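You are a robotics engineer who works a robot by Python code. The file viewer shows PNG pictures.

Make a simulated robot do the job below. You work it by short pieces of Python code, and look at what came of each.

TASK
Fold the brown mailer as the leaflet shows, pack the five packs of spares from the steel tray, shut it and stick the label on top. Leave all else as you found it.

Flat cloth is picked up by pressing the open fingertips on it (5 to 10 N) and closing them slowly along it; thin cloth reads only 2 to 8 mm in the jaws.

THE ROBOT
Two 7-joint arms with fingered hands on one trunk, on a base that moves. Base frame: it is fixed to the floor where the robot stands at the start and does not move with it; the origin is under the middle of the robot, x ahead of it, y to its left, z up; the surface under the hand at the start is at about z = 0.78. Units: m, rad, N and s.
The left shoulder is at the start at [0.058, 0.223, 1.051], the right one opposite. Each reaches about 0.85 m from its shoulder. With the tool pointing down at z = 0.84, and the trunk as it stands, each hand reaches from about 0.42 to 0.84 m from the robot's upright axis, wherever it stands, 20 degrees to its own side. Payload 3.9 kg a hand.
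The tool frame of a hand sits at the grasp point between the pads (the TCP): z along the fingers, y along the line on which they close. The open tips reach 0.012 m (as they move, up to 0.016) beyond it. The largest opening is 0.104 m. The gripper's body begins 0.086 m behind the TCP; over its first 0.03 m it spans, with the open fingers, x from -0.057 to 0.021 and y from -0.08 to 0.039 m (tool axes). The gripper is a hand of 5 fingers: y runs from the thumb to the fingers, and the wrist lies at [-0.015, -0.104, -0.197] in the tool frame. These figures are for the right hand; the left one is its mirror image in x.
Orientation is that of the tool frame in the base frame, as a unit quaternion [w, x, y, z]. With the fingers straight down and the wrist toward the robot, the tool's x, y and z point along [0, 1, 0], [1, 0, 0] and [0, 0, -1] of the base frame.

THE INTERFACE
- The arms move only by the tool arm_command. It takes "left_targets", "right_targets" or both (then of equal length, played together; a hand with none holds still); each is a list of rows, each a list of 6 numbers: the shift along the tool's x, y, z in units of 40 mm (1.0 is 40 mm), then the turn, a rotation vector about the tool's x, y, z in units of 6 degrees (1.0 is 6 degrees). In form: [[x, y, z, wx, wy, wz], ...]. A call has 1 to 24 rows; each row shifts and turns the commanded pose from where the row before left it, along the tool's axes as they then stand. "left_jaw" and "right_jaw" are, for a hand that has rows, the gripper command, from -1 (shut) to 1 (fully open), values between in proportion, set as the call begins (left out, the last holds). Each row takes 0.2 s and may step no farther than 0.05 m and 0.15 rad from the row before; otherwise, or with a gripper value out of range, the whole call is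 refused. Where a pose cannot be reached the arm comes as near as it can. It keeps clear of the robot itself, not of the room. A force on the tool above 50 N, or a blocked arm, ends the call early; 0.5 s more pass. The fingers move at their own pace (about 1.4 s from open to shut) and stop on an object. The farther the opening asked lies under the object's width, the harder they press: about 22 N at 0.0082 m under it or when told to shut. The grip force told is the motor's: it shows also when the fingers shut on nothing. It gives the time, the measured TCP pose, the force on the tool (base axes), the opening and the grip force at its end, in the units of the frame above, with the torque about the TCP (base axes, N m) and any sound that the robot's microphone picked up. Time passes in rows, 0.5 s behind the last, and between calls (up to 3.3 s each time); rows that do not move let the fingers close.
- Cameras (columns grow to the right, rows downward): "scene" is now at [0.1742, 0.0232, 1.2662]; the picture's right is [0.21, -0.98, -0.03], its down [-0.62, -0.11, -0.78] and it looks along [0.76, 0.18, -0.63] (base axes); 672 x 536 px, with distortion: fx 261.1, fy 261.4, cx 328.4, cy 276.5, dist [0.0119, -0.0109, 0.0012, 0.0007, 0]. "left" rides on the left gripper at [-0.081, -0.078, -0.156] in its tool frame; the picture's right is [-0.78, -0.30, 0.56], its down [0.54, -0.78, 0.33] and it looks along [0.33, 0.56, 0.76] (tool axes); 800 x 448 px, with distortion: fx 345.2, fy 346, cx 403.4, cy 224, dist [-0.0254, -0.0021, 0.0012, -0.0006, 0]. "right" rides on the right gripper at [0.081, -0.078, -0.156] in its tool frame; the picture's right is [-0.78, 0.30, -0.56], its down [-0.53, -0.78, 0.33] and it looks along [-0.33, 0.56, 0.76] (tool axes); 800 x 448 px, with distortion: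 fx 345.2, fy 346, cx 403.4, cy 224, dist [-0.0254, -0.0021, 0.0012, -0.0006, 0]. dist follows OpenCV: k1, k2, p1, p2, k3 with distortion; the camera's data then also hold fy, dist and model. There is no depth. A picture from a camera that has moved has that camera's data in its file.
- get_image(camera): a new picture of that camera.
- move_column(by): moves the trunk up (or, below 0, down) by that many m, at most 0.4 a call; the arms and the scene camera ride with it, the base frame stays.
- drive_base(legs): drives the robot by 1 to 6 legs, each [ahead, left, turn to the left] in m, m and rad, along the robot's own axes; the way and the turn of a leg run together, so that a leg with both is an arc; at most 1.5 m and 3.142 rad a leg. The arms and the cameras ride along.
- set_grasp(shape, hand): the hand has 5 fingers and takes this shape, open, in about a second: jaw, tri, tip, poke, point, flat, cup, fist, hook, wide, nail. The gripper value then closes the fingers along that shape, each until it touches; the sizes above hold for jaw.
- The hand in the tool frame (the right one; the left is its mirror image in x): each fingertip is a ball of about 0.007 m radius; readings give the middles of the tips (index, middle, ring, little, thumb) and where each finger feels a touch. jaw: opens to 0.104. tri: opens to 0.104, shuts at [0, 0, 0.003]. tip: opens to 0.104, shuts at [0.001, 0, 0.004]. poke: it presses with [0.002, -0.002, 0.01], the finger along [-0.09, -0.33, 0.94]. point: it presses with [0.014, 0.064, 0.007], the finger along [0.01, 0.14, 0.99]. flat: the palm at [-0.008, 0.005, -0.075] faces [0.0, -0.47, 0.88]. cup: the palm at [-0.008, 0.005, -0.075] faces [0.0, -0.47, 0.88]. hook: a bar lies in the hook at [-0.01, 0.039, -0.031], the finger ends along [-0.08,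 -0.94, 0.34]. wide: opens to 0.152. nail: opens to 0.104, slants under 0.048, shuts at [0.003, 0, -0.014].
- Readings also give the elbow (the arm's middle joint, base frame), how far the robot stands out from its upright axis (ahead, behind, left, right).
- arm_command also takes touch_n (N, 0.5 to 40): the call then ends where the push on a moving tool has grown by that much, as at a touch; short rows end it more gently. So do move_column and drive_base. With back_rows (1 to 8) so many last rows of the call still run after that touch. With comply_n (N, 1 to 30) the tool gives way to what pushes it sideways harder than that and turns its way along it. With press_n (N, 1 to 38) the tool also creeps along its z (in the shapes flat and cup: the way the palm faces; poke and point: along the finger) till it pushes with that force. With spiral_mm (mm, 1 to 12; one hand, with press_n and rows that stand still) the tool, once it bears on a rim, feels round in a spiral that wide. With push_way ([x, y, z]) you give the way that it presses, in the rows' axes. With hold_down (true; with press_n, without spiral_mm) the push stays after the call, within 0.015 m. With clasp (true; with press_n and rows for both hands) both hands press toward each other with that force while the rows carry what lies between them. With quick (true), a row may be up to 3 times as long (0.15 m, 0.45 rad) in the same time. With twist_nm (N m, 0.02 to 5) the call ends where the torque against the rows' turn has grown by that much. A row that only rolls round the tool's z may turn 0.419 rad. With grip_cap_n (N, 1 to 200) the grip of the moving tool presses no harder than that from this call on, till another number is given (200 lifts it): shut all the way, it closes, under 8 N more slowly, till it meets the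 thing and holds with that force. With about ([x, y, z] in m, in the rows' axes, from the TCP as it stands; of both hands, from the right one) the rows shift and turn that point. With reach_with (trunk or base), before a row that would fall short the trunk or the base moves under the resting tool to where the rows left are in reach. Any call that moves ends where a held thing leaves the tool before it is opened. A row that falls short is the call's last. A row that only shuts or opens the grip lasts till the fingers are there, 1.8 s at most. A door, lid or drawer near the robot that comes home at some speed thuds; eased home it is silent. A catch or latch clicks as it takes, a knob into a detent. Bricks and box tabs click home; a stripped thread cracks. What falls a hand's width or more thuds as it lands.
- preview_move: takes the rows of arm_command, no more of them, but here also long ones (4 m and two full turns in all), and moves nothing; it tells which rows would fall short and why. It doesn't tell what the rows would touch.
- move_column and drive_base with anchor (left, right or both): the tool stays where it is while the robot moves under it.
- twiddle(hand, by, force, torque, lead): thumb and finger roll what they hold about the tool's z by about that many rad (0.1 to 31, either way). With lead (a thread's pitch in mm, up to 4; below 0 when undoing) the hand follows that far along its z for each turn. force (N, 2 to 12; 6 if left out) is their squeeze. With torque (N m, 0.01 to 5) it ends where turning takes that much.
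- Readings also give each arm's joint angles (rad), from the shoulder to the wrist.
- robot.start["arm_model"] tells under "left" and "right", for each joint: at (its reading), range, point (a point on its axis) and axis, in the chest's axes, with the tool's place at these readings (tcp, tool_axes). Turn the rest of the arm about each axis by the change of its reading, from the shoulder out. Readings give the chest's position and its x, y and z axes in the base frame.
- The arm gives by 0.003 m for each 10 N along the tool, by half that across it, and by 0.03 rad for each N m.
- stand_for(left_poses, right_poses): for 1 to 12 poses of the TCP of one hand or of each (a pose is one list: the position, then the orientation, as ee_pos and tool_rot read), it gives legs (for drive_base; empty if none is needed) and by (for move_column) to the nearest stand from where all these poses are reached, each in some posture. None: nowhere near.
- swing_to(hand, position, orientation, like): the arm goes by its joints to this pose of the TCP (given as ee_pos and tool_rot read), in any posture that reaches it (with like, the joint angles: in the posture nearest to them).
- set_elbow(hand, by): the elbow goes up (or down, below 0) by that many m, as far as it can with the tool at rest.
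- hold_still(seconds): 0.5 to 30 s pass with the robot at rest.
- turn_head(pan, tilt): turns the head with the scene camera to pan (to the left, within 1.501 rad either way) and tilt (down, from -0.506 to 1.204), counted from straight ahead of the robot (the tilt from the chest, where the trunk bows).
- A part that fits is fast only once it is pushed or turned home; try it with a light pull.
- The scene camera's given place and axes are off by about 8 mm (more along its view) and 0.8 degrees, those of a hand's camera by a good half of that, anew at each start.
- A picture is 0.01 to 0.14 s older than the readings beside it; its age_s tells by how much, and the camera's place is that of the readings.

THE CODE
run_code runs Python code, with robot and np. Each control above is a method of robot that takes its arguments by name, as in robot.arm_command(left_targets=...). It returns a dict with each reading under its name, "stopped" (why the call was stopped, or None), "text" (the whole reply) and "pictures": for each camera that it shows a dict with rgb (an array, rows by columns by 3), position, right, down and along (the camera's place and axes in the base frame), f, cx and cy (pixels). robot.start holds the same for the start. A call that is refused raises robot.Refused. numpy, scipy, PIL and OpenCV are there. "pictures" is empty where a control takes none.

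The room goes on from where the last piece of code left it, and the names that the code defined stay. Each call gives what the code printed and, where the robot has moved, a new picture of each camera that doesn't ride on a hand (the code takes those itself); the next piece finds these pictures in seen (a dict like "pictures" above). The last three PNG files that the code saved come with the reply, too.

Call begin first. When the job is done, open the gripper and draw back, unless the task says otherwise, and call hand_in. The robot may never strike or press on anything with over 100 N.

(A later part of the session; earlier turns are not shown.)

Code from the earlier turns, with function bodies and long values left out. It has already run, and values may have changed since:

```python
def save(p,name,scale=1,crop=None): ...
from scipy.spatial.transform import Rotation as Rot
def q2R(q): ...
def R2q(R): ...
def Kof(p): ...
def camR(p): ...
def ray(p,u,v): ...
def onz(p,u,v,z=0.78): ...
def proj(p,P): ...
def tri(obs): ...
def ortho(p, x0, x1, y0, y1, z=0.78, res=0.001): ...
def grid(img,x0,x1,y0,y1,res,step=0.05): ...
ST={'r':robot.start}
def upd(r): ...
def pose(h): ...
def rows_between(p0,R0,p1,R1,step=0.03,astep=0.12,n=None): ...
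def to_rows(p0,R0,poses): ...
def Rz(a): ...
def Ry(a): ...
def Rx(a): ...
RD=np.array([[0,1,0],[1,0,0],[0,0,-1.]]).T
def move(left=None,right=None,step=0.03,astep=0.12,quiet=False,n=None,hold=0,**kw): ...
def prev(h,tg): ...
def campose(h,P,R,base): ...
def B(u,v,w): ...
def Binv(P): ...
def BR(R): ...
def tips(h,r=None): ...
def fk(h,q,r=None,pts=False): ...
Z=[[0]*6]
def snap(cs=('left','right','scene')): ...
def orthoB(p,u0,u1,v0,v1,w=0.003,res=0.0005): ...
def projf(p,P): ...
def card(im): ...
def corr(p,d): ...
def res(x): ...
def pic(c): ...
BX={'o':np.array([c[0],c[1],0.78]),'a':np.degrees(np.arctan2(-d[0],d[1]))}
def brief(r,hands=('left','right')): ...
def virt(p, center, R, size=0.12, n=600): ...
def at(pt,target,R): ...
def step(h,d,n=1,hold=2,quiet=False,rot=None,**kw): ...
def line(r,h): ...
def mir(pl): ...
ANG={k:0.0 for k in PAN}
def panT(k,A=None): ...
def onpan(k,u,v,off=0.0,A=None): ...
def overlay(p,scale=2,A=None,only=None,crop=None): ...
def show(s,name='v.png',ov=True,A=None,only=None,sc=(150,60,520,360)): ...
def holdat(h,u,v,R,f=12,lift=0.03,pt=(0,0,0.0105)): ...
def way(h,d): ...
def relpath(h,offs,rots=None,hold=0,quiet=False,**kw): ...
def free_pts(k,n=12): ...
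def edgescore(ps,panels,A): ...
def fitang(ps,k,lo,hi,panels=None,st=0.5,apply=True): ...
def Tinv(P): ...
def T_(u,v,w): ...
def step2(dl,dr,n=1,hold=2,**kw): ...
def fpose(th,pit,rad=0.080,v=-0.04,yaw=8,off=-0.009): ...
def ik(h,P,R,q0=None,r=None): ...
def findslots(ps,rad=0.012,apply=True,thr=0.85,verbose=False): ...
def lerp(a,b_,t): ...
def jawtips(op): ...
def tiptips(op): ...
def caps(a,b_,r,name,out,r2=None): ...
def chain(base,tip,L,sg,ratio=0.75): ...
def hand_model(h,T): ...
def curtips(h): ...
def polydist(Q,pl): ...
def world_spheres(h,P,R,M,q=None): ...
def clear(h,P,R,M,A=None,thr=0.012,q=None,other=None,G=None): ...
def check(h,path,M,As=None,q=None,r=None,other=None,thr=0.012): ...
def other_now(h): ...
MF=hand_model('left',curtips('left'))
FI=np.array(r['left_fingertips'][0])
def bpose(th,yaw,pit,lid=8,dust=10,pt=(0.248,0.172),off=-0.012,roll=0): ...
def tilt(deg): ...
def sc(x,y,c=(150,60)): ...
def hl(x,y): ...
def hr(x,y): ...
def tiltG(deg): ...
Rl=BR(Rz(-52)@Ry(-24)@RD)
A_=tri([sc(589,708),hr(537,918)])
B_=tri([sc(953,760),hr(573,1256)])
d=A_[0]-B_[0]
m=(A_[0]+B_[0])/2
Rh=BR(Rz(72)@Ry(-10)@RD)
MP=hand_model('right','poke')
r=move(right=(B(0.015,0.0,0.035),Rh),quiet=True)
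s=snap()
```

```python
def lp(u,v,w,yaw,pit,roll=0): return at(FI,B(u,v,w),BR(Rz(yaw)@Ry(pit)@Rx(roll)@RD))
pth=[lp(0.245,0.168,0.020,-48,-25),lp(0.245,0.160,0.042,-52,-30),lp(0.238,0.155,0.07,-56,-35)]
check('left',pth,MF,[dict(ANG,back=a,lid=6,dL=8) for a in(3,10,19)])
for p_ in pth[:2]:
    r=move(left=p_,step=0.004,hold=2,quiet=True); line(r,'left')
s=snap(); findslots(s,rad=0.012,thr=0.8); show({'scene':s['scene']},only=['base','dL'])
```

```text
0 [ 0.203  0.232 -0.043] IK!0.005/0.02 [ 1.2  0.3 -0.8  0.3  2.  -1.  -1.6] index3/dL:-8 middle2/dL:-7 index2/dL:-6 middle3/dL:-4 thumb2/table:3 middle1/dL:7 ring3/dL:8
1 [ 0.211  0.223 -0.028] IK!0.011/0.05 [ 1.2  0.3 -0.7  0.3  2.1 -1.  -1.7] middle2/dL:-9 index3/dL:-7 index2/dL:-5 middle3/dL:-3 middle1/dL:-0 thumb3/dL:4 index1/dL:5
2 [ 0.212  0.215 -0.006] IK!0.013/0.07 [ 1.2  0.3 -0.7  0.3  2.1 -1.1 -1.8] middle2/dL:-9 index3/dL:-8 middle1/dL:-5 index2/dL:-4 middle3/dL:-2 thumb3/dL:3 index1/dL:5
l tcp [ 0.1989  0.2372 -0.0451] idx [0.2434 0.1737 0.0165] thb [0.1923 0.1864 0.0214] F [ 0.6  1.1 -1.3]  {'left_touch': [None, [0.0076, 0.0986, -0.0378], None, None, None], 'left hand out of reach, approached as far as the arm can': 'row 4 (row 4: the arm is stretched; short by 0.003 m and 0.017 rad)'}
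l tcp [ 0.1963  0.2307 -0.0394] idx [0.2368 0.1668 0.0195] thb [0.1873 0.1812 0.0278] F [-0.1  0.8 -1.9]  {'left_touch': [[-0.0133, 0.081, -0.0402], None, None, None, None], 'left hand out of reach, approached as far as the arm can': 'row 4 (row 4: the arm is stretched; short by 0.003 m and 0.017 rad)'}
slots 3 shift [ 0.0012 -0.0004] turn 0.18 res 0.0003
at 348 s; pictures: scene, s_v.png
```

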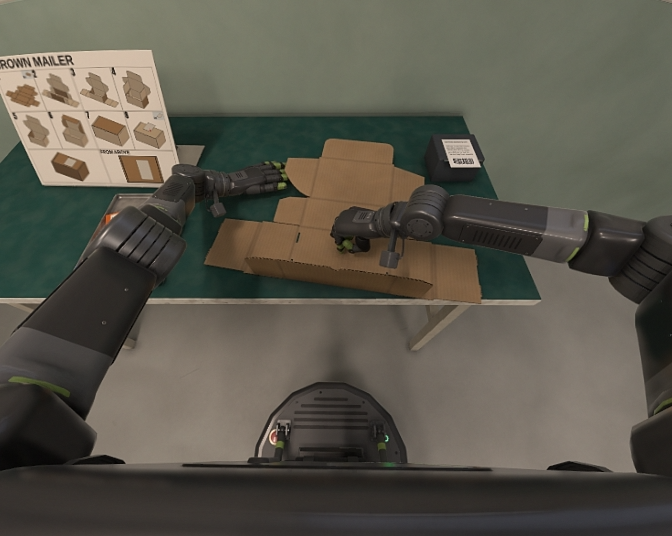

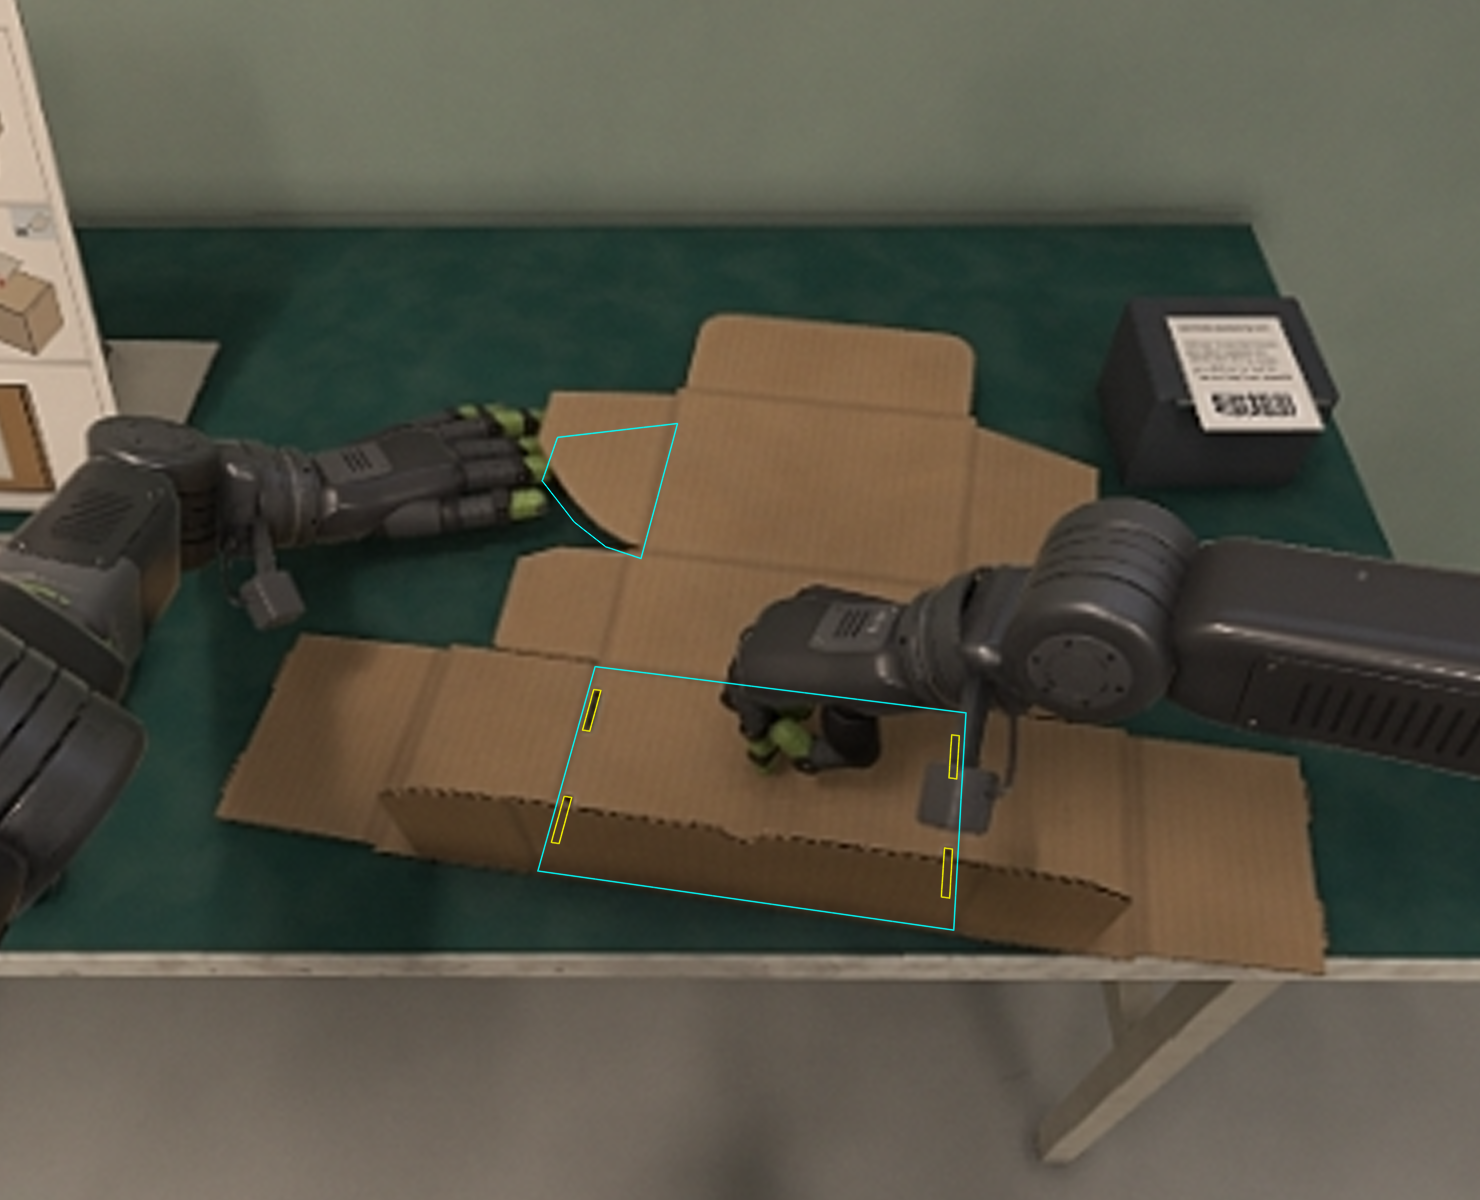

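```python
r=upd(robot.drive_base(legs=[[0.07,0,0]],anchor='both')); brief(r); print(Tinv(list(r['robot x, y, heading'][:2])+[0.78]),r['left_joint angles'],r['right_joint angles'])
pth=[lp(0.243,0.158,0.042,-50,-30),lp(0.238,0.153,0.07,-55,-35)]
PA=[bpose(th,y,p,8,10,pt=(0.255,0.160),off=-0.008) for th,y,p in ((30,-62,-36),(45,-70,-35),(60,-77,-32),(75,-82,-30))]
check('left',pth+[a for a,b_ in PA],MF,[dict(ANG,back=a,lid=6,dL=8) for a in(10,19)]+[b_ for a,b_ in PA],other=other_now('right'))
```

```text
t=349.4 stopped=None
 left tcp=[ 0.1959  0.23   -0.0391] idx=[0.2382 0.1654 0.0305] thb=[0.1868 0.1806 0.0282] F=[ 0.4  1.2 -1.3] op=0.0963 gf=0.0
 right tcp=[ 0.0127 -0.0041  0.0124] idx=[ 0.0109 -0.0014  0.0099] thb=[ 0.004  -0.0132  0.0511] F=[-3.1 -2.9 13.9] op=0.0000 gf=0.0
  left_touch: [[-0.0142, 0.087, -0.052], None, None, None, None]
  right_still pressing with: 13
  right_touch: [[0.0052, 0.0067, 0.0106], None, None, None, None]
  cut short: leg 1
[-0.35253964 -0.0093501   0.        ] [1.251, 0.192, -0.749, 0.019, 2.053, -1.075, -1.775] [1.349, 0.691, -1.635, 1.794, 1.25, -0.543, 0.038]
0 [ 0.207  0.219 -0.028] IK!0.005/0.02 [ 1.2  0.3 -0.7  0.3  2.1 -1.  -1.7] middle2/dL:-9 index3/dL:-7 middle3/dL:-4 index2/dL:-4 middle1/dL:-2 thumb3/dL:3 ring2/dL:5
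1 [ 0.211  0.212 -0.006] IK!0.010/0.05 [ 1.2  0.3 -0.7  0.3  2.1 -1.1 -1.8] middle2/dL:-8 index3/dL:-8 middle1/dL:-7 index2/dL:-3 middle3/dL:-2 thumb3/dL:2 index1/dL:5
2 [0.205 0.221 0.026] IK!0.015/0.08 [ 1.2  0.3 -0.7  0.3  2.1 -1.2 -1.8] index2/dL:-9 index3/dL:-8 middle2/dL:1 index1/dL:2 middle1/dL:2 thumb3/dL:6 middle3/dL:7
3 [0.182 0.225 0.062] IK!0.012/0.07 [ 1.3  0.3 -0.7  0.3  2.1 -1.4 -1.7] index2/dL:-9 index3/dL:-7 index1/dL:1 middle1/dL:6 middle2/dL:7 thumb3/dL:10
4 [0.15  0.229 0.091] IK!0.006/0.03 [ 1.4  0.3 -0.8  0.3  2.  -1.6 -1.7] index2/dL:-7 index3/dL:-4 index1/dL:-1 thumb3/dL:11 middle1/dL:12
5 [0.111 0.232 0.108] ok [ 1.3  0.4 -0.8  0.5  2.  -1.6 -1.6] index2/dL:-2 index3/dL:-1 index1/dL:1
at 350 s; pictures: scene
```

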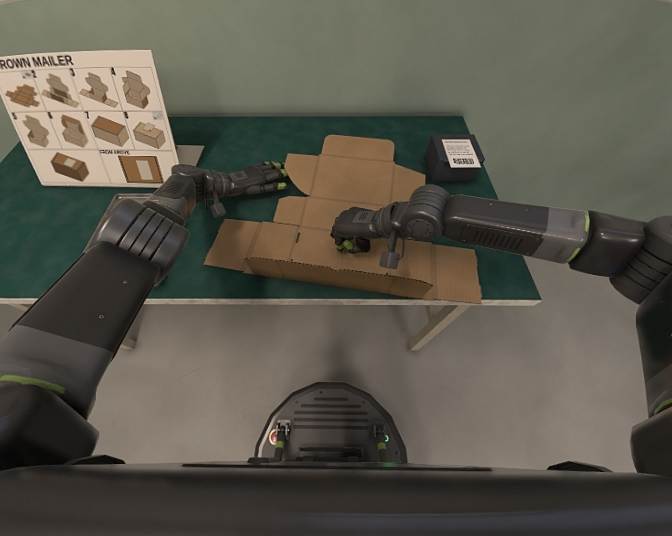

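```python
print(r['text'][-400:])
r=move(left=lp(0.238,0.163,0.034,-39,-27),step=0.004,astep=0.03,hold=1,quiet=True); line(r,'left'); print(r['left_joint angles'])
r=upd(robot.drive_base(legs=[[0.07,0,0]],anchor='both')); brief(r); print(Tinv(list(r['robot x, y, heading'][:2])+[0.78]),r['left_joint angles'],r['right_joint angles'])
```

```text
9, 0.691, -1.635, 1.794, 1.25, -0.543, 0.038]
right_elbow: [0.1787, -0.1416, 1.0323]
trunk travel left (down, up): [-0.235, 0.157]
robot x, y, heading: [-0.0325, 0.3154, -0.174]
stands out: [0.776, 0.401, 0.399, 0.483]
chest position: [-0.0371, 0.3191, 1.1183]
chest axes: [[0.9811, -0.1714, -0.09], [0.1721, 0.9851, 0.0002], [0.0886, -0.0156, 0.9959]]
head pan, tilt: [0.002, 0.949]
cut short: leg 1
l tcp [ 0.1888  0.2194 -0.0317] idx [0.2389 0.1634 0.0318] thb [0.1867 0.1703 0.0363] F [ 0.3  0.6 -0.9]  {'left_touch': [[-0.0132, 0.0799, -0.0429], None, None, None, None]}
[0.937, 0.436, -0.719, 0.831, 1.808, -0.723, -1.216]
t=354.5 stopped=None
 left tcp=[ 0.186   0.2202 -0.0313] idx=[0.2366 0.1633 0.0341] thb=[0.1841 0.1706 0.0364] F=[-0.1  0.8 -1.7] op=0.0002 gf=0.1
 right tcp=[ 0.0141 -0.0065  0.0122] idx=[ 0.0134 -0.0018  0.0088] thb=[ 0.0053 -0.0156  0.0509] F=[ 0.1 -4.8 15.5] op=0.0000 gf=0.1
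  left_touch: [[-0.0155, 0.084, -0.045], None, None, None, None]
  right_still pressing with: 13
  right_touch: [[0.0046, 0.0072, 0.0116], None, None, None, None]
[-0.2847417  -0.00591367  0.        ] [0.744, 0.644, -0.757, 1.281, 1.688, -0.585, -0.941] [1.243, 0.784, -1.587, 2.054, 0.937, -0.628, 0.305]
at 355 s; pictures: scene
```

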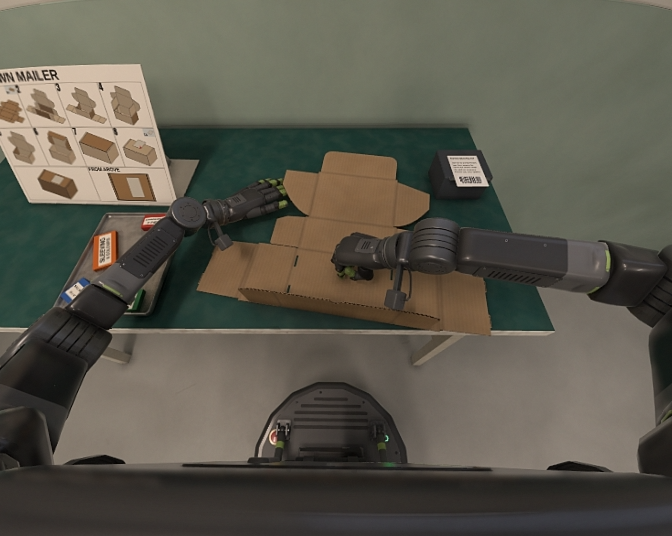

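```python
s=snap(); findslots(s,rad=0.012,thr=0.8)
pth=[lp(0.243,0.158,0.045,-48,-30),lp(0.238,0.153,0.07,-54,-35)]
PA=[bpose(th,y,p,8,10,pt=(0.255,0.160),off=-0.009) for th,y,p in ((30,-62,-36),(45,-70,-35),(60,-77,-32),(75,-82,-30))]
check('left',pth+[a for a,b_ in PA],MF,[dict(ANG,back=a,lid=6,dL=8) for a in(10,19)]+[b_ for a,b_ in PA],other=other_now('right'))
for p_ in pth+[PA[0][0],PA[1][0]]:
    r=move(left=p_,step=0.005,hold=2,quiet=True); line(r,'left')
s=snap(); findslots(s,rad=0.012,thr=0.8); fitang(s,'back',10,70,['back','ebL','ebR']); fitang(s,'lid',-5,30,['lid','tuck','dR']); fitang(s,'dL',-5,50); show(s)
```

```text
slots 3 shift [-0.0008 -0.0001] turn -0.18 res 0.001
0 [ 0.205  0.218 -0.025] ok [ 0.8  0.5 -0.7  1.   1.9 -0.8 -1.3] middle2/dL:-9 middle3/dL:-7 index3/dL:-7 index2/dL:-1 middle1/dL:1 ring2/dL:3 ring3/dL:3
1 [ 0.21   0.212 -0.006] ok [ 0.9  0.5 -0.6  0.9  2.  -1.  -1.5] middle2/dL:-8 index3/dL:-8 middle1/dL:-6 index2/dL:-3 middle3/dL:-2 thumb3/dL:2 index1/dL:5
2 [0.205 0.222 0.025] ok [ 1.   0.5 -0.6  0.8  2.  -1.2 -1.5] index2/dL:-8 index3/dL:-8 index1/dL:1 middle2/dL:2 middle1/dL:3 thumb3/dL:6 middle3/dL:8
3 [0.183 0.225 0.061] ok [ 1.   0.5 -0.6  0.8  2.  -1.4 -1.5] index2/dL:-8 index3/dL:-6 index1/dL:0 middle1/dL:7 middle2/dL:8 thumb3/dL:9
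4 [0.151 0.229 0.091] ok [ 1.   0.6 -0.6  0.9  2.  -1.5 -1.4] index2/dL:-6 index3/dL:-3 index1/dL:-1 thumb3/dL:11
5 [0.112 0.232 0.108] ok [ 1.   0.7 -0.6  1.1  2.1 -1.5 -1.4] index2/dL:-1 index3/dL:0 index1/dL:1 thumb3/dL:12
l tcp [ 0.2044  0.2182 -0.0246] idx [0.2433 0.1581 0.0456] thb [0.192  0.1724 0.0447] F [-0.5  1.  -1.3]  {'left_touch': [[-0.0155, 0.0998, -0.0312], None, None, None, None]}
l tcp [ 0.211   0.2099 -0.007 ] idx [0.2401 0.1504 0.0677] thb [0.191  0.1701 0.0641] F [-0.5  1.3 -2.1]  {'left_touch': [[-0.0165, 0.1036, -0.0246], None, None, None, None]}
l tcp [0.2069 0.2229 0.0253] idx [0.2269 0.1619 0.105 ] thb [0.1808 0.1884 0.0972] F [ 0.7  1.1 -1.1]  {'left_touch': [[-0.0154, 0.1049, -0.0256], None, None, None, None]}
l tcp [0.1819 0.2254 0.0583] idx [0.1914 0.1608 0.1342] thb [0.1507 0.1926 0.129 ] F [-0.   0.   0.1]  {}
slots 4 shift [0.0002 0.0001] turn 0.12 res 0.001
back -> 10.0 score 44.0 median 30.3
lid -> -4.0 score 50.8 median 37.4
dL -> 16.5 score 16.5 median 12.5
at 363 s; pictures: scene, s_v.png, v.png
```

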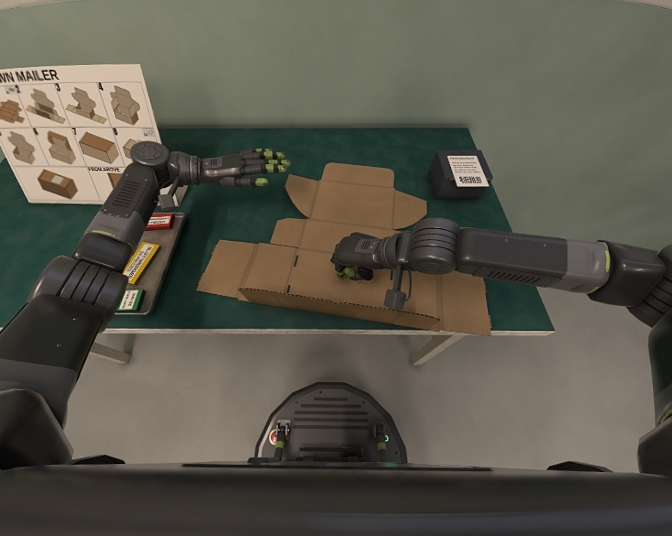

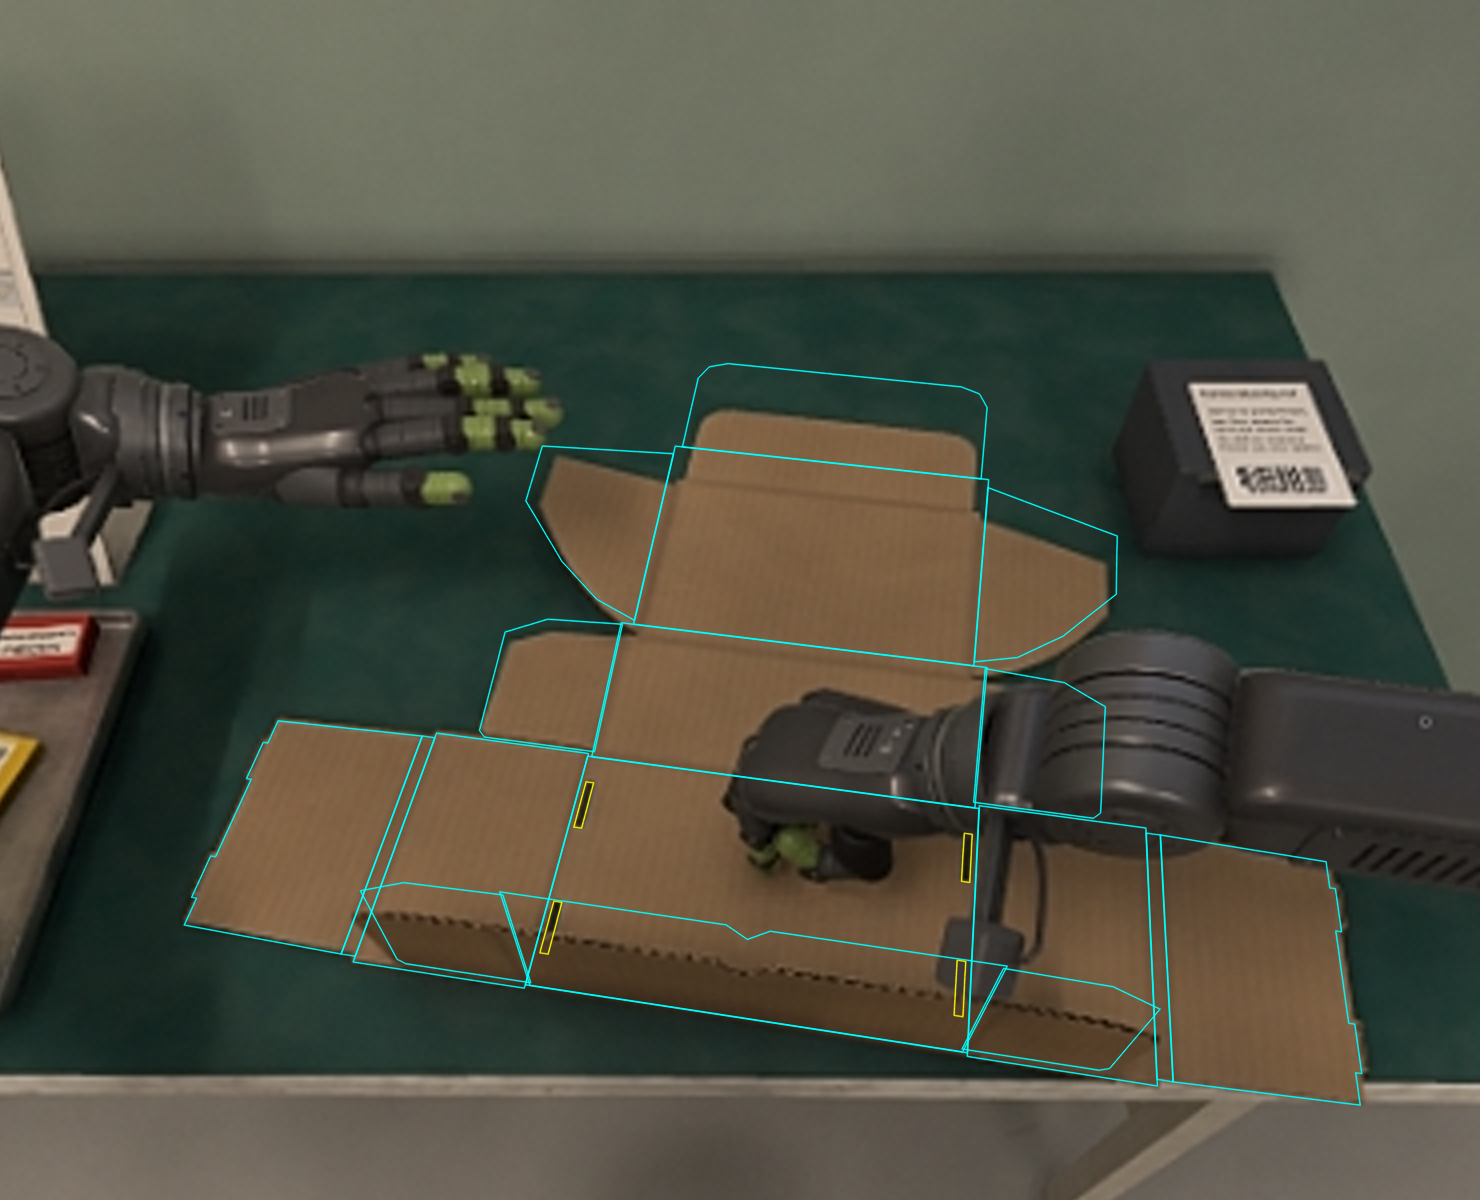

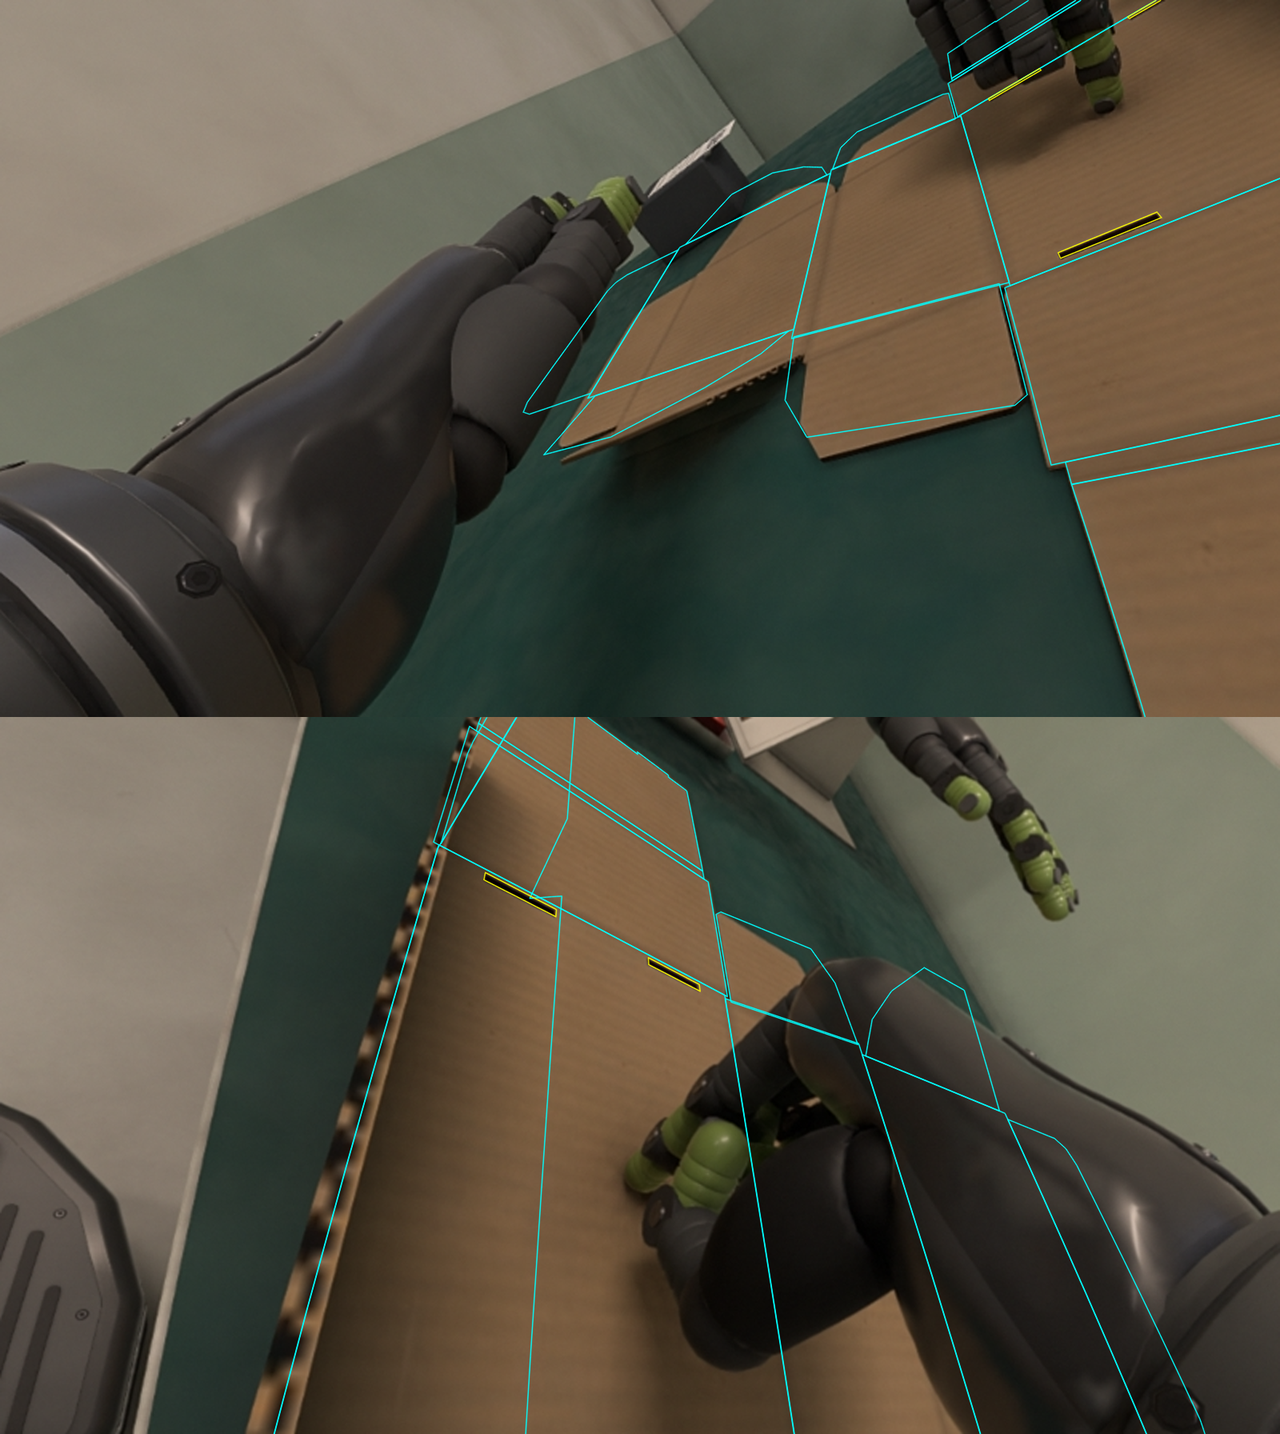

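```python
ANG.update(back=0,lid=0,dL=0); fitang(s,'back',-2,10,['back','ebL','ebR']); fitang(s,'lid',-5,10,['lid','tuck','dR']); fitang(s,'dL',5,60); fitang(s,'front',60,100,['front','efL','efR'])
pth=[lp(0.21,0.235,0.12,-44,-24),lp(0.215,0.23,0.02,-42,-20),lp(0.25,0.175,0.016,-47,-21),lp(0.27,0.13,0.016,-55,-22),lp(0.275,0.10,0.017,-62,-22),lp(0.275,0.075,0.018,-66,-22)]
check('left',pth,MF,[ANG]*3+[dict(ANG,back=a,lid=4,dL=35) for a in(4,8,10)],other=other_now('right'))
```

```text
back -> -0.5 score 79.7 median 63.5
lid -> 0.5 score 110.4 median 61.3
dL -> 29.0 score 34.9 median 12.1
front -> 68.0 score 59.2 median 26.5
0 [0.163 0.297 0.058] ok [ 0.8  0.8 -0.6  1.3  1.7 -0.9 -0.9] 
1 [ 0.163  0.293 -0.037] ok [ 0.7  0.7 -0.6  1.2  1.7 -0.8 -1.1] thumb2/table:9
2 [ 0.204  0.242 -0.042] ok [ 0.9  0.5 -0.7  1.   1.7 -0.9 -1.2] thumb2/table:4 index2/dL:4 index3/dL:6
3 [ 0.234  0.202 -0.043] ok [ 1.   0.3 -0.7  0.6  1.7 -1.  -1.4] thumb2/table:3 index1/dL:4 index2/dL:5 index3/dL:6 thumb3/dL:10
4 [ 0.248  0.176 -0.042] IK!0.003/0.02 [ 1.2  0.2 -0.6  0.3  1.8 -1.1 -1.7] index1/dL:-1 index2/dL:-1 index2/lid:-1 index3/dL:0 index3/lid:0 thumb2/table:4 thumb3/dL:5
5 [ 0.254  0.152 -0.041] IK!0.008/0.04 [ 1.2  0.1 -0.7  0.3  1.7 -1.1 -1.7] index1/dL:-10 index2/dL:-9 index1/lid:-9 index2/lid:-8 middle1/dL:0 middle1/lid:0 thumb3/lid:1
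at 363 s; pictures: none, as the robot has not moved
```

```python
pth=[lp(0.21,0.235,0.12,-44,-24),lp(0.215,0.23,0.02,-42,-20),lp(0.25,0.175,0.0155,-46,-21),lp(0.265,0.13,0.0155,-50,-22),lp(0.27,0.10,0.016,-53,-22),lp(0.27,0.075,0.017,-55,-22)]
r=move(left=pth[:2],step=0.015,quiet=True); line(r,'left')
for p_ in pth[2:]:
    r=move(left=p_,step=0.006,hold=2,quiet=True); line(r,'left')
s=snap(); findslots(s,rad=0.012,thr=0.8); fitang(s,'back',-2,30,['back','ebL','ebR']); fitang(s,'lid',-5,30,['lid','tuck','dR']); fitang(s,'dL',5,70); show(s)
```

```text
l tcp [ 0.1611  0.2942 -0.0343] idx [0.2129 0.2307 0.0234] thb [0.1621 0.2398 0.0296] F [ 0.2 -0.   0. ]  {}
l tcp [ 0.2044  0.2387 -0.0428] idx [0.2519 0.172  0.015 ] thb [0.2018 0.1843 0.0211] F [ 0.2 -0.   0.2]  {}
l tcp [ 0.2222  0.1983 -0.0456] idx [0.2651 0.131  0.0128] thb [0.2142 0.1458 0.0195] F [-0.   0.4 -0.3]  {'left_touch': [[-0.0143, 0.0897, -0.042], None, None, None, None]}
l tcp [ 0.2311  0.1715 -0.0421] idx [0.2698 0.0997 0.0168] thb [0.2183 0.1195 0.0223] F [ 0.1  1.4 -1.1]  {'left_touch': [None, None, None, None, [-0.0493, 0.0639, -0.0468]]}
l tcp [ 0.237   0.1492 -0.0436] idx [0.273  0.0775 0.0155] thb [0.2256 0.0986 0.0217] F [ 1.2  5.7 -0.9]  {'left_touch': [None, None, None, None, [-0.0473, 0.063, -0.0494]]}
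slots 3 shift [-0.0002 -0.0027] turn -3.37 res 0.0003
back -> 10.5 score 48.0 median 37.4
lid -> 0.0 score 83.7 median 32.4
dL -> 31.0 score 38.4 median 12.9
at 375 s; pictures: scene, s_v.png, v.png
```

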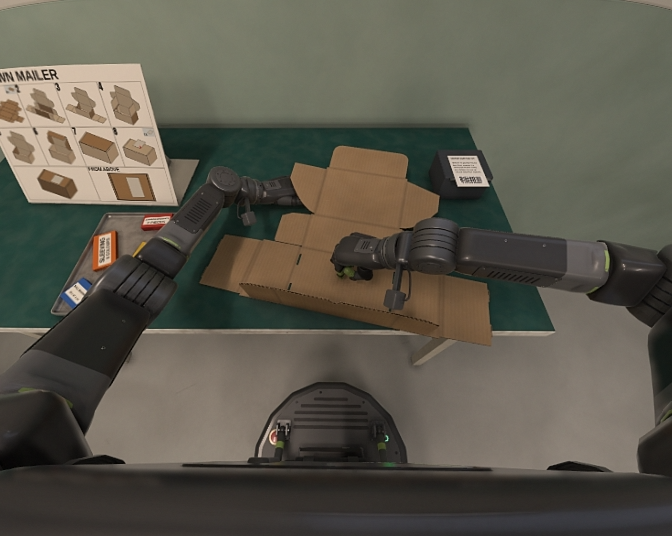

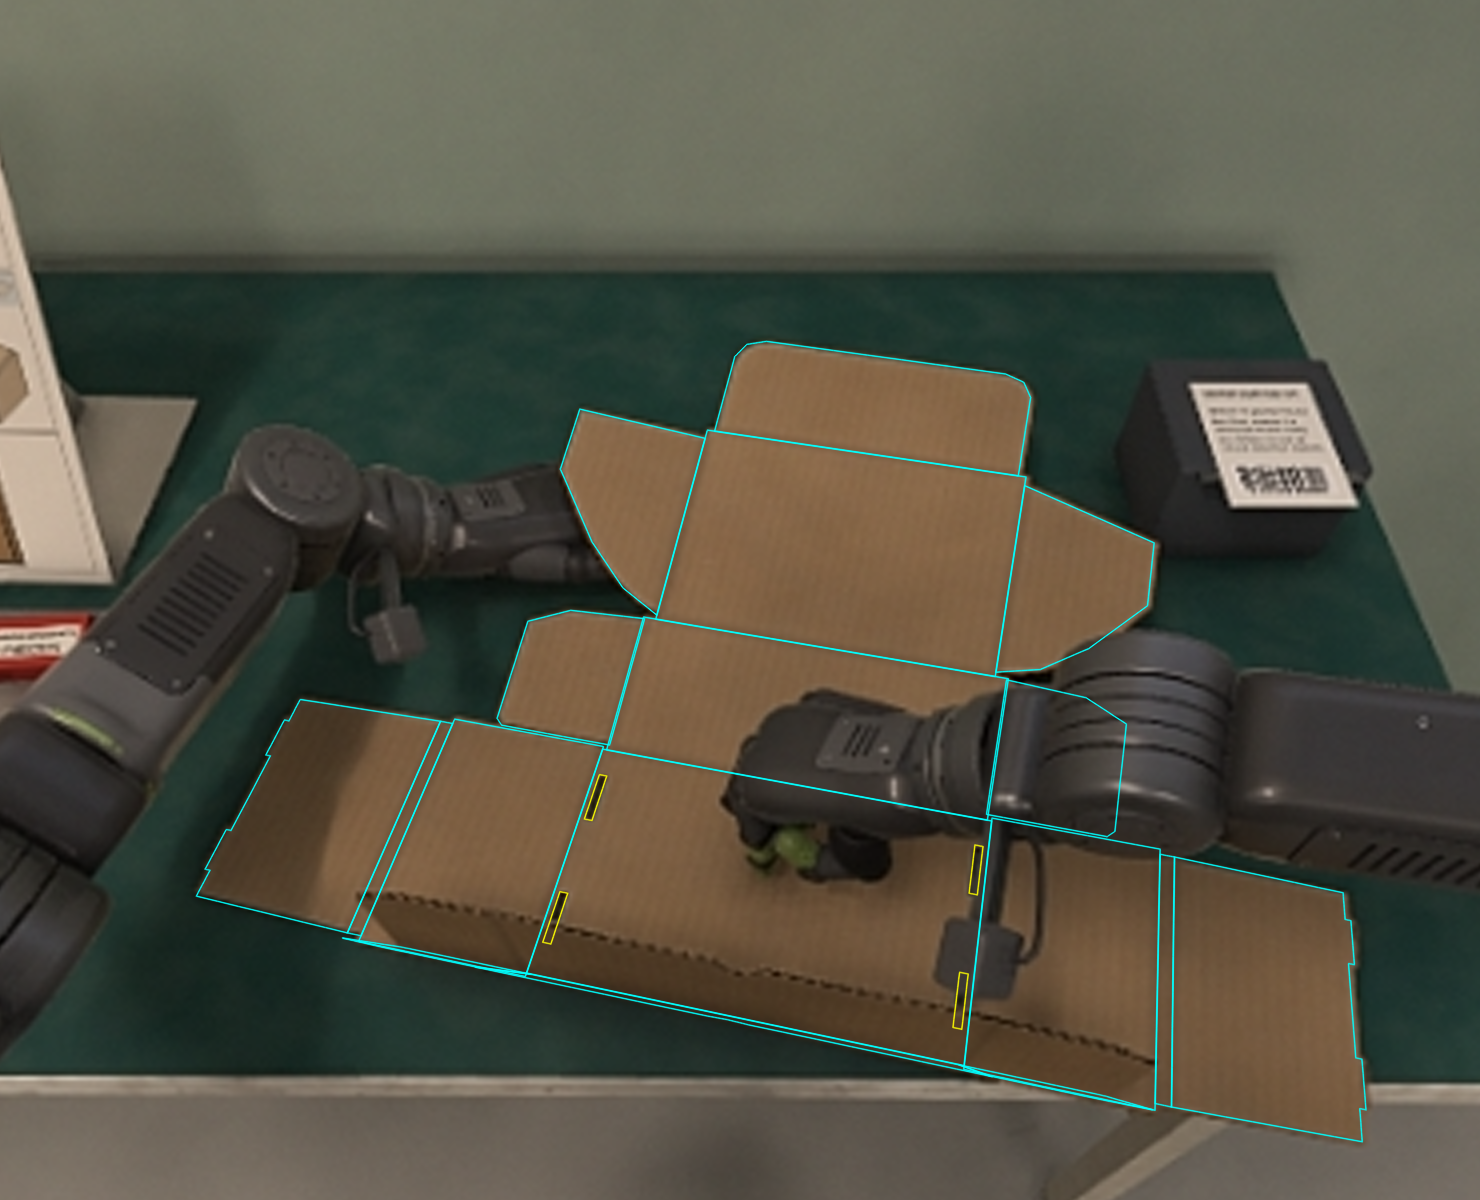

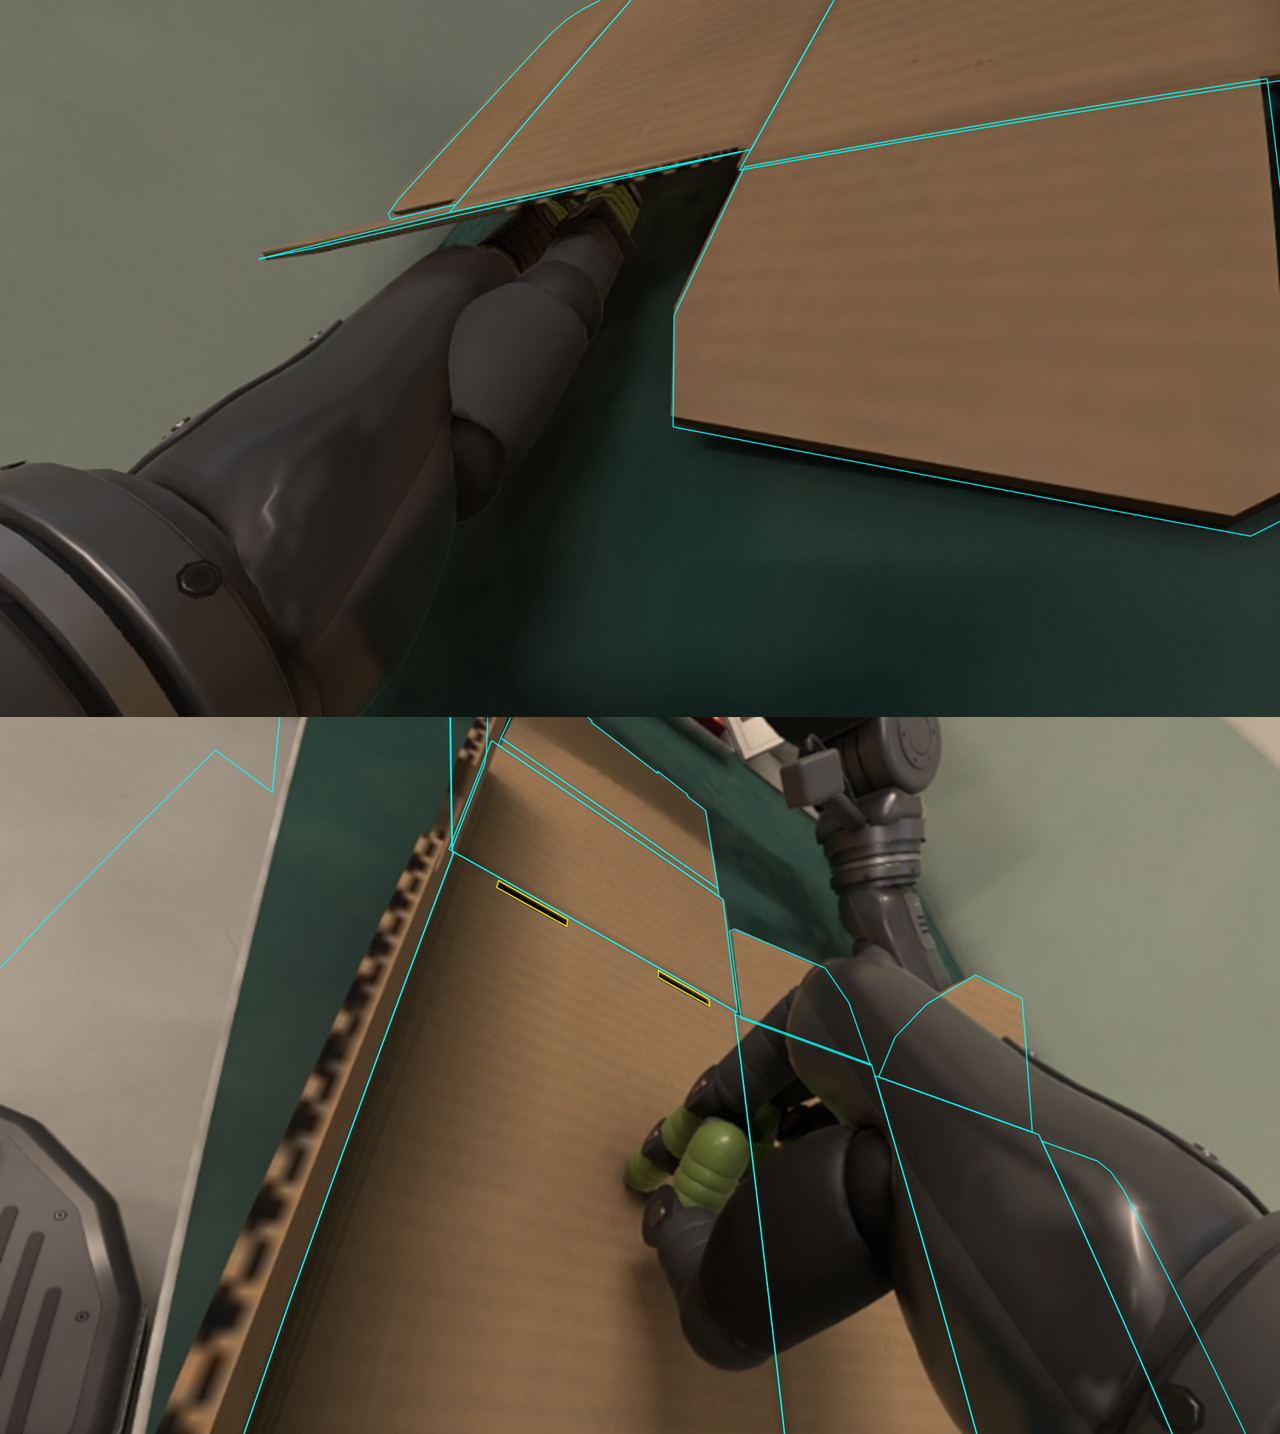

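```python
fitang(s,'front',70,100,['front','efL','efR'])
P,R=pose('left'); Rl_,tl_=panT('lid')
print('tip in lid',((Binv(tips('left')[0])-tl_)@Rl_).round(4),'thumb',((Binv(tips('left')[4])-tl_)@Rl_).round(4),Rot.from_matrix(Rl_.T@Rz(-BX['a'])@R@RD.T).as_euler('ZYX',degrees=True))
def lidpose(th,yaw,pit,roll=0,pt=(0.272,0.08,-0.022),lid=5):
    A=dict(ANG,back=th,lid=lid); Rk,t=panT('lid',A)
    return at(FI,B(*onpan('lid',*pt,A)),BR(Rk@Rz(yaw)@Ry(pit)@Rx(roll)@RD)),A
PA=[lidpose(th,y,p,ro,(0.272,v,-0.022)) for th,y,p,ro,v in ((15,-55,-18,9,0.088),(25,-60,-20,8,0.08),(40,-67,-22,8,0.07),(55,-73,-22,8,0.065),(70,-76,-22,10,0.065),(82,-78,-22,12,0.065))]
check('left',[a for a,b_ in PA],MF,[b_ for a,b_ in PA],other=other_now('right'))
```

```text
front -> 83.5 score 42.4 median 21.2
tip in lid [ 0.2673  0.0961 -0.0198] thumb [ 0.2207  0.1144 -0.0048] [-48.485427   -15.70306517  -8.66734384]
0 [ 0.255  0.166 -0.02 ] ok [ 0.9  0.3 -0.7  1.   1.7 -0.6 -1.6] index1/dL:-10 index2/dL:-9 index2/lid:-7 palm/dL:-6 middle1/dL:-4 middle2/dL:-3 index1/lid:-3
1 [0.264 0.159 0.013] ok [ 0.8  0.3 -0.5  1.   1.8 -0.7 -1.9] index1/dL:-10 index2/lid:-9 index2/dL:-7 middle1/dL:-7 index1/lid:-7 middle2/dL:-6 middle2/lid:-5
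2 [0.264 0.15  0.066] ok [ 0.8  0.3 -0.4  1.   1.9 -0.9 -2.3] middle1/lid:-10 index1/dL:-10 middle1/dL:-9 middle2/lid:-9 middle2/dL:-8 index1/lid:-8 index2/lid:-8
3 [0.245 0.146 0.12 ] ok [ 0.8  0.3 -0.4  1.2  2.  -0.9 -2.4] middle1/lid:-10 middle1/dL:-10 index1/dL:-10 middle2/lid:-9 index1/lid:-8 index2/lid:-8 ring2/dL:-4
4 [0.21  0.147 0.165] ok [ 0.6  0.3 -0.3  1.4  2.  -0.9 -2.7] middle1/dL:-10 middle1/lid:-10 index1/dL:-9 middle2/lid:-9 index1/lid:-8 index2/lid:-8 ring2/dL:-6
5 [0.172 0.147 0.193] ok [ 0.5  0.3 -0.2  1.5  2.1 -1.  -2.9] middle1/dL:-10 index1/dL:-9 middle1/lid:-9 index1/lid:-9 middle2/lid:-8 index2/lid:-8 ring2/dL:-7
at 375 s; pictures: none, as the robot has not moved
```

```python
PA=[lidpose(th,y,p,ro,(0.272,v,-0.030)) for th,y,p,ro,v in ((17,-52,-18,-2,0.092),(27,-58,-22,0,0.085),(40,-66,-25,-2,0.075),(55,-72,-26,-6,0.068),(70,-76,-26,-10,0.065),(82,-78,-26,-14,0.065))]
check('left',[a for a,b_ in PA],MF,[b_ for a,b_ in PA],other=other_now('right'))
for p_,A in PA[:4]:
    r=move(left=p_,step=0.008,astep=0.06,hold=2,quiet=True); line(r,'left')
s=snap(); findslots(s,rad=0.012,thr=0.8); ANG['lid']=5; fitang(s,'back',30,70,['back','ebL','ebR']); fitang(s,'lid',-5,30,['lid','tuck','dR']); fitang(s,'dL',5,70); show(s,sc=(150,20,520,360))
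```

```text
0 [ 0.253  0.164 -0.026] ok [ 0.9  0.3 -0.6  0.8  1.8 -0.8 -1.6] index1/dL:-1 index2/dL:0 index2/lid:2 index1/lid:3 palm/dL:6 middle1/dL:9 index3/lid:9
1 [0.267 0.158 0.006] ok [ 0.9  0.2 -0.5  0.8  1.9 -0.9 -2. ] index1/dL:-1 index2/dL:0 index1/lid:0 index2/lid:0 cam/iL:2 cam/sL:4 cam/table:5
2 [0.272 0.149 0.054] ok [ 1.   0.2 -0.5  0.7  2.  -1.1 -2.3] index1/dL:-2 index1/lid:-2 index2/dL:-1 index2/lid:-1 middle1/dL:4 middle1/lid:4 middle2/dL:5
3 [0.257 0.142 0.108] ok [ 1.   0.3 -0.5  0.9  2.  -1.1 -2.4] index1/lid:-2 index1/dL:-2 index2/lid:-1 index2/dL:-1 middle1/dL:4 middle1/lid:4 middle2/lid:6
4 [0.224 0.139 0.154] ok [ 0.9  0.4 -0.4  1.2  2.  -1.1 -2.4] index1/dL:-1 index1/lid:-1 index2/lid:-0 index2/dL:0 middle1/lid:5 middle1/dL:5 middle2/lid:7
5 [0.19  0.138 0.182] ok [ 0.8  0.4 -0.4  1.4  2.  -1.1 -2.4] index1/lid:-1 index1/dL:-1 index2/lid:0 index2/dL:1 middle1/lid:7 middle1/dL:7 middle2/lid:9
l tcp [ 0.2488  0.1629 -0.0263] idx [0.2693 0.0902 0.0349] thb [0.217  0.1082 0.029 ] F [-0.5  4.  -2. ]  {'left_touch': [None, None, None, None, [-0.0474, 0.0619, -0.0501]]}
l tcp [0.2707 0.1554 0.0066] idx [0.2654 0.0816 0.0782] thb [0.2229 0.1043 0.0534] F [ 1.2  1.4 -1.9]  {'left_touch': [[-0.0139, 0.0763, -0.0672], None, None, None, None]}
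l tcp [0.2704 0.1507 0.0568] idx [0.2431 0.0758 0.1148] thb [0.2064 0.1067 0.088 ] F [ 0.6  1.2 -1.7]  {'left_touch': [[-0.0126, 0.0784, -0.0452], None, [0.0314, 0.0913, -0.0405], None, None]}
l tcp [0.2562 0.1398 0.1044] idx [0.2078 0.065  0.1478] thb [0.183  0.1015 0.1177] F [ 0.7  0.5 -1. ]  {'left_touch': [[-0.0129, 0.071, -0.0592], None, None, None, None]}
slots 3 shift [-0.0011 -0.0001] turn -1.58 res 0.0008
back -> 51.5 score 45.5 median 32.2
lid -> 4.5 score 56.1 median 44.1
dL -> 32.0 score 30.8 median 19.1
at 384 s; pictures: scene, s_v.png, v.png
```

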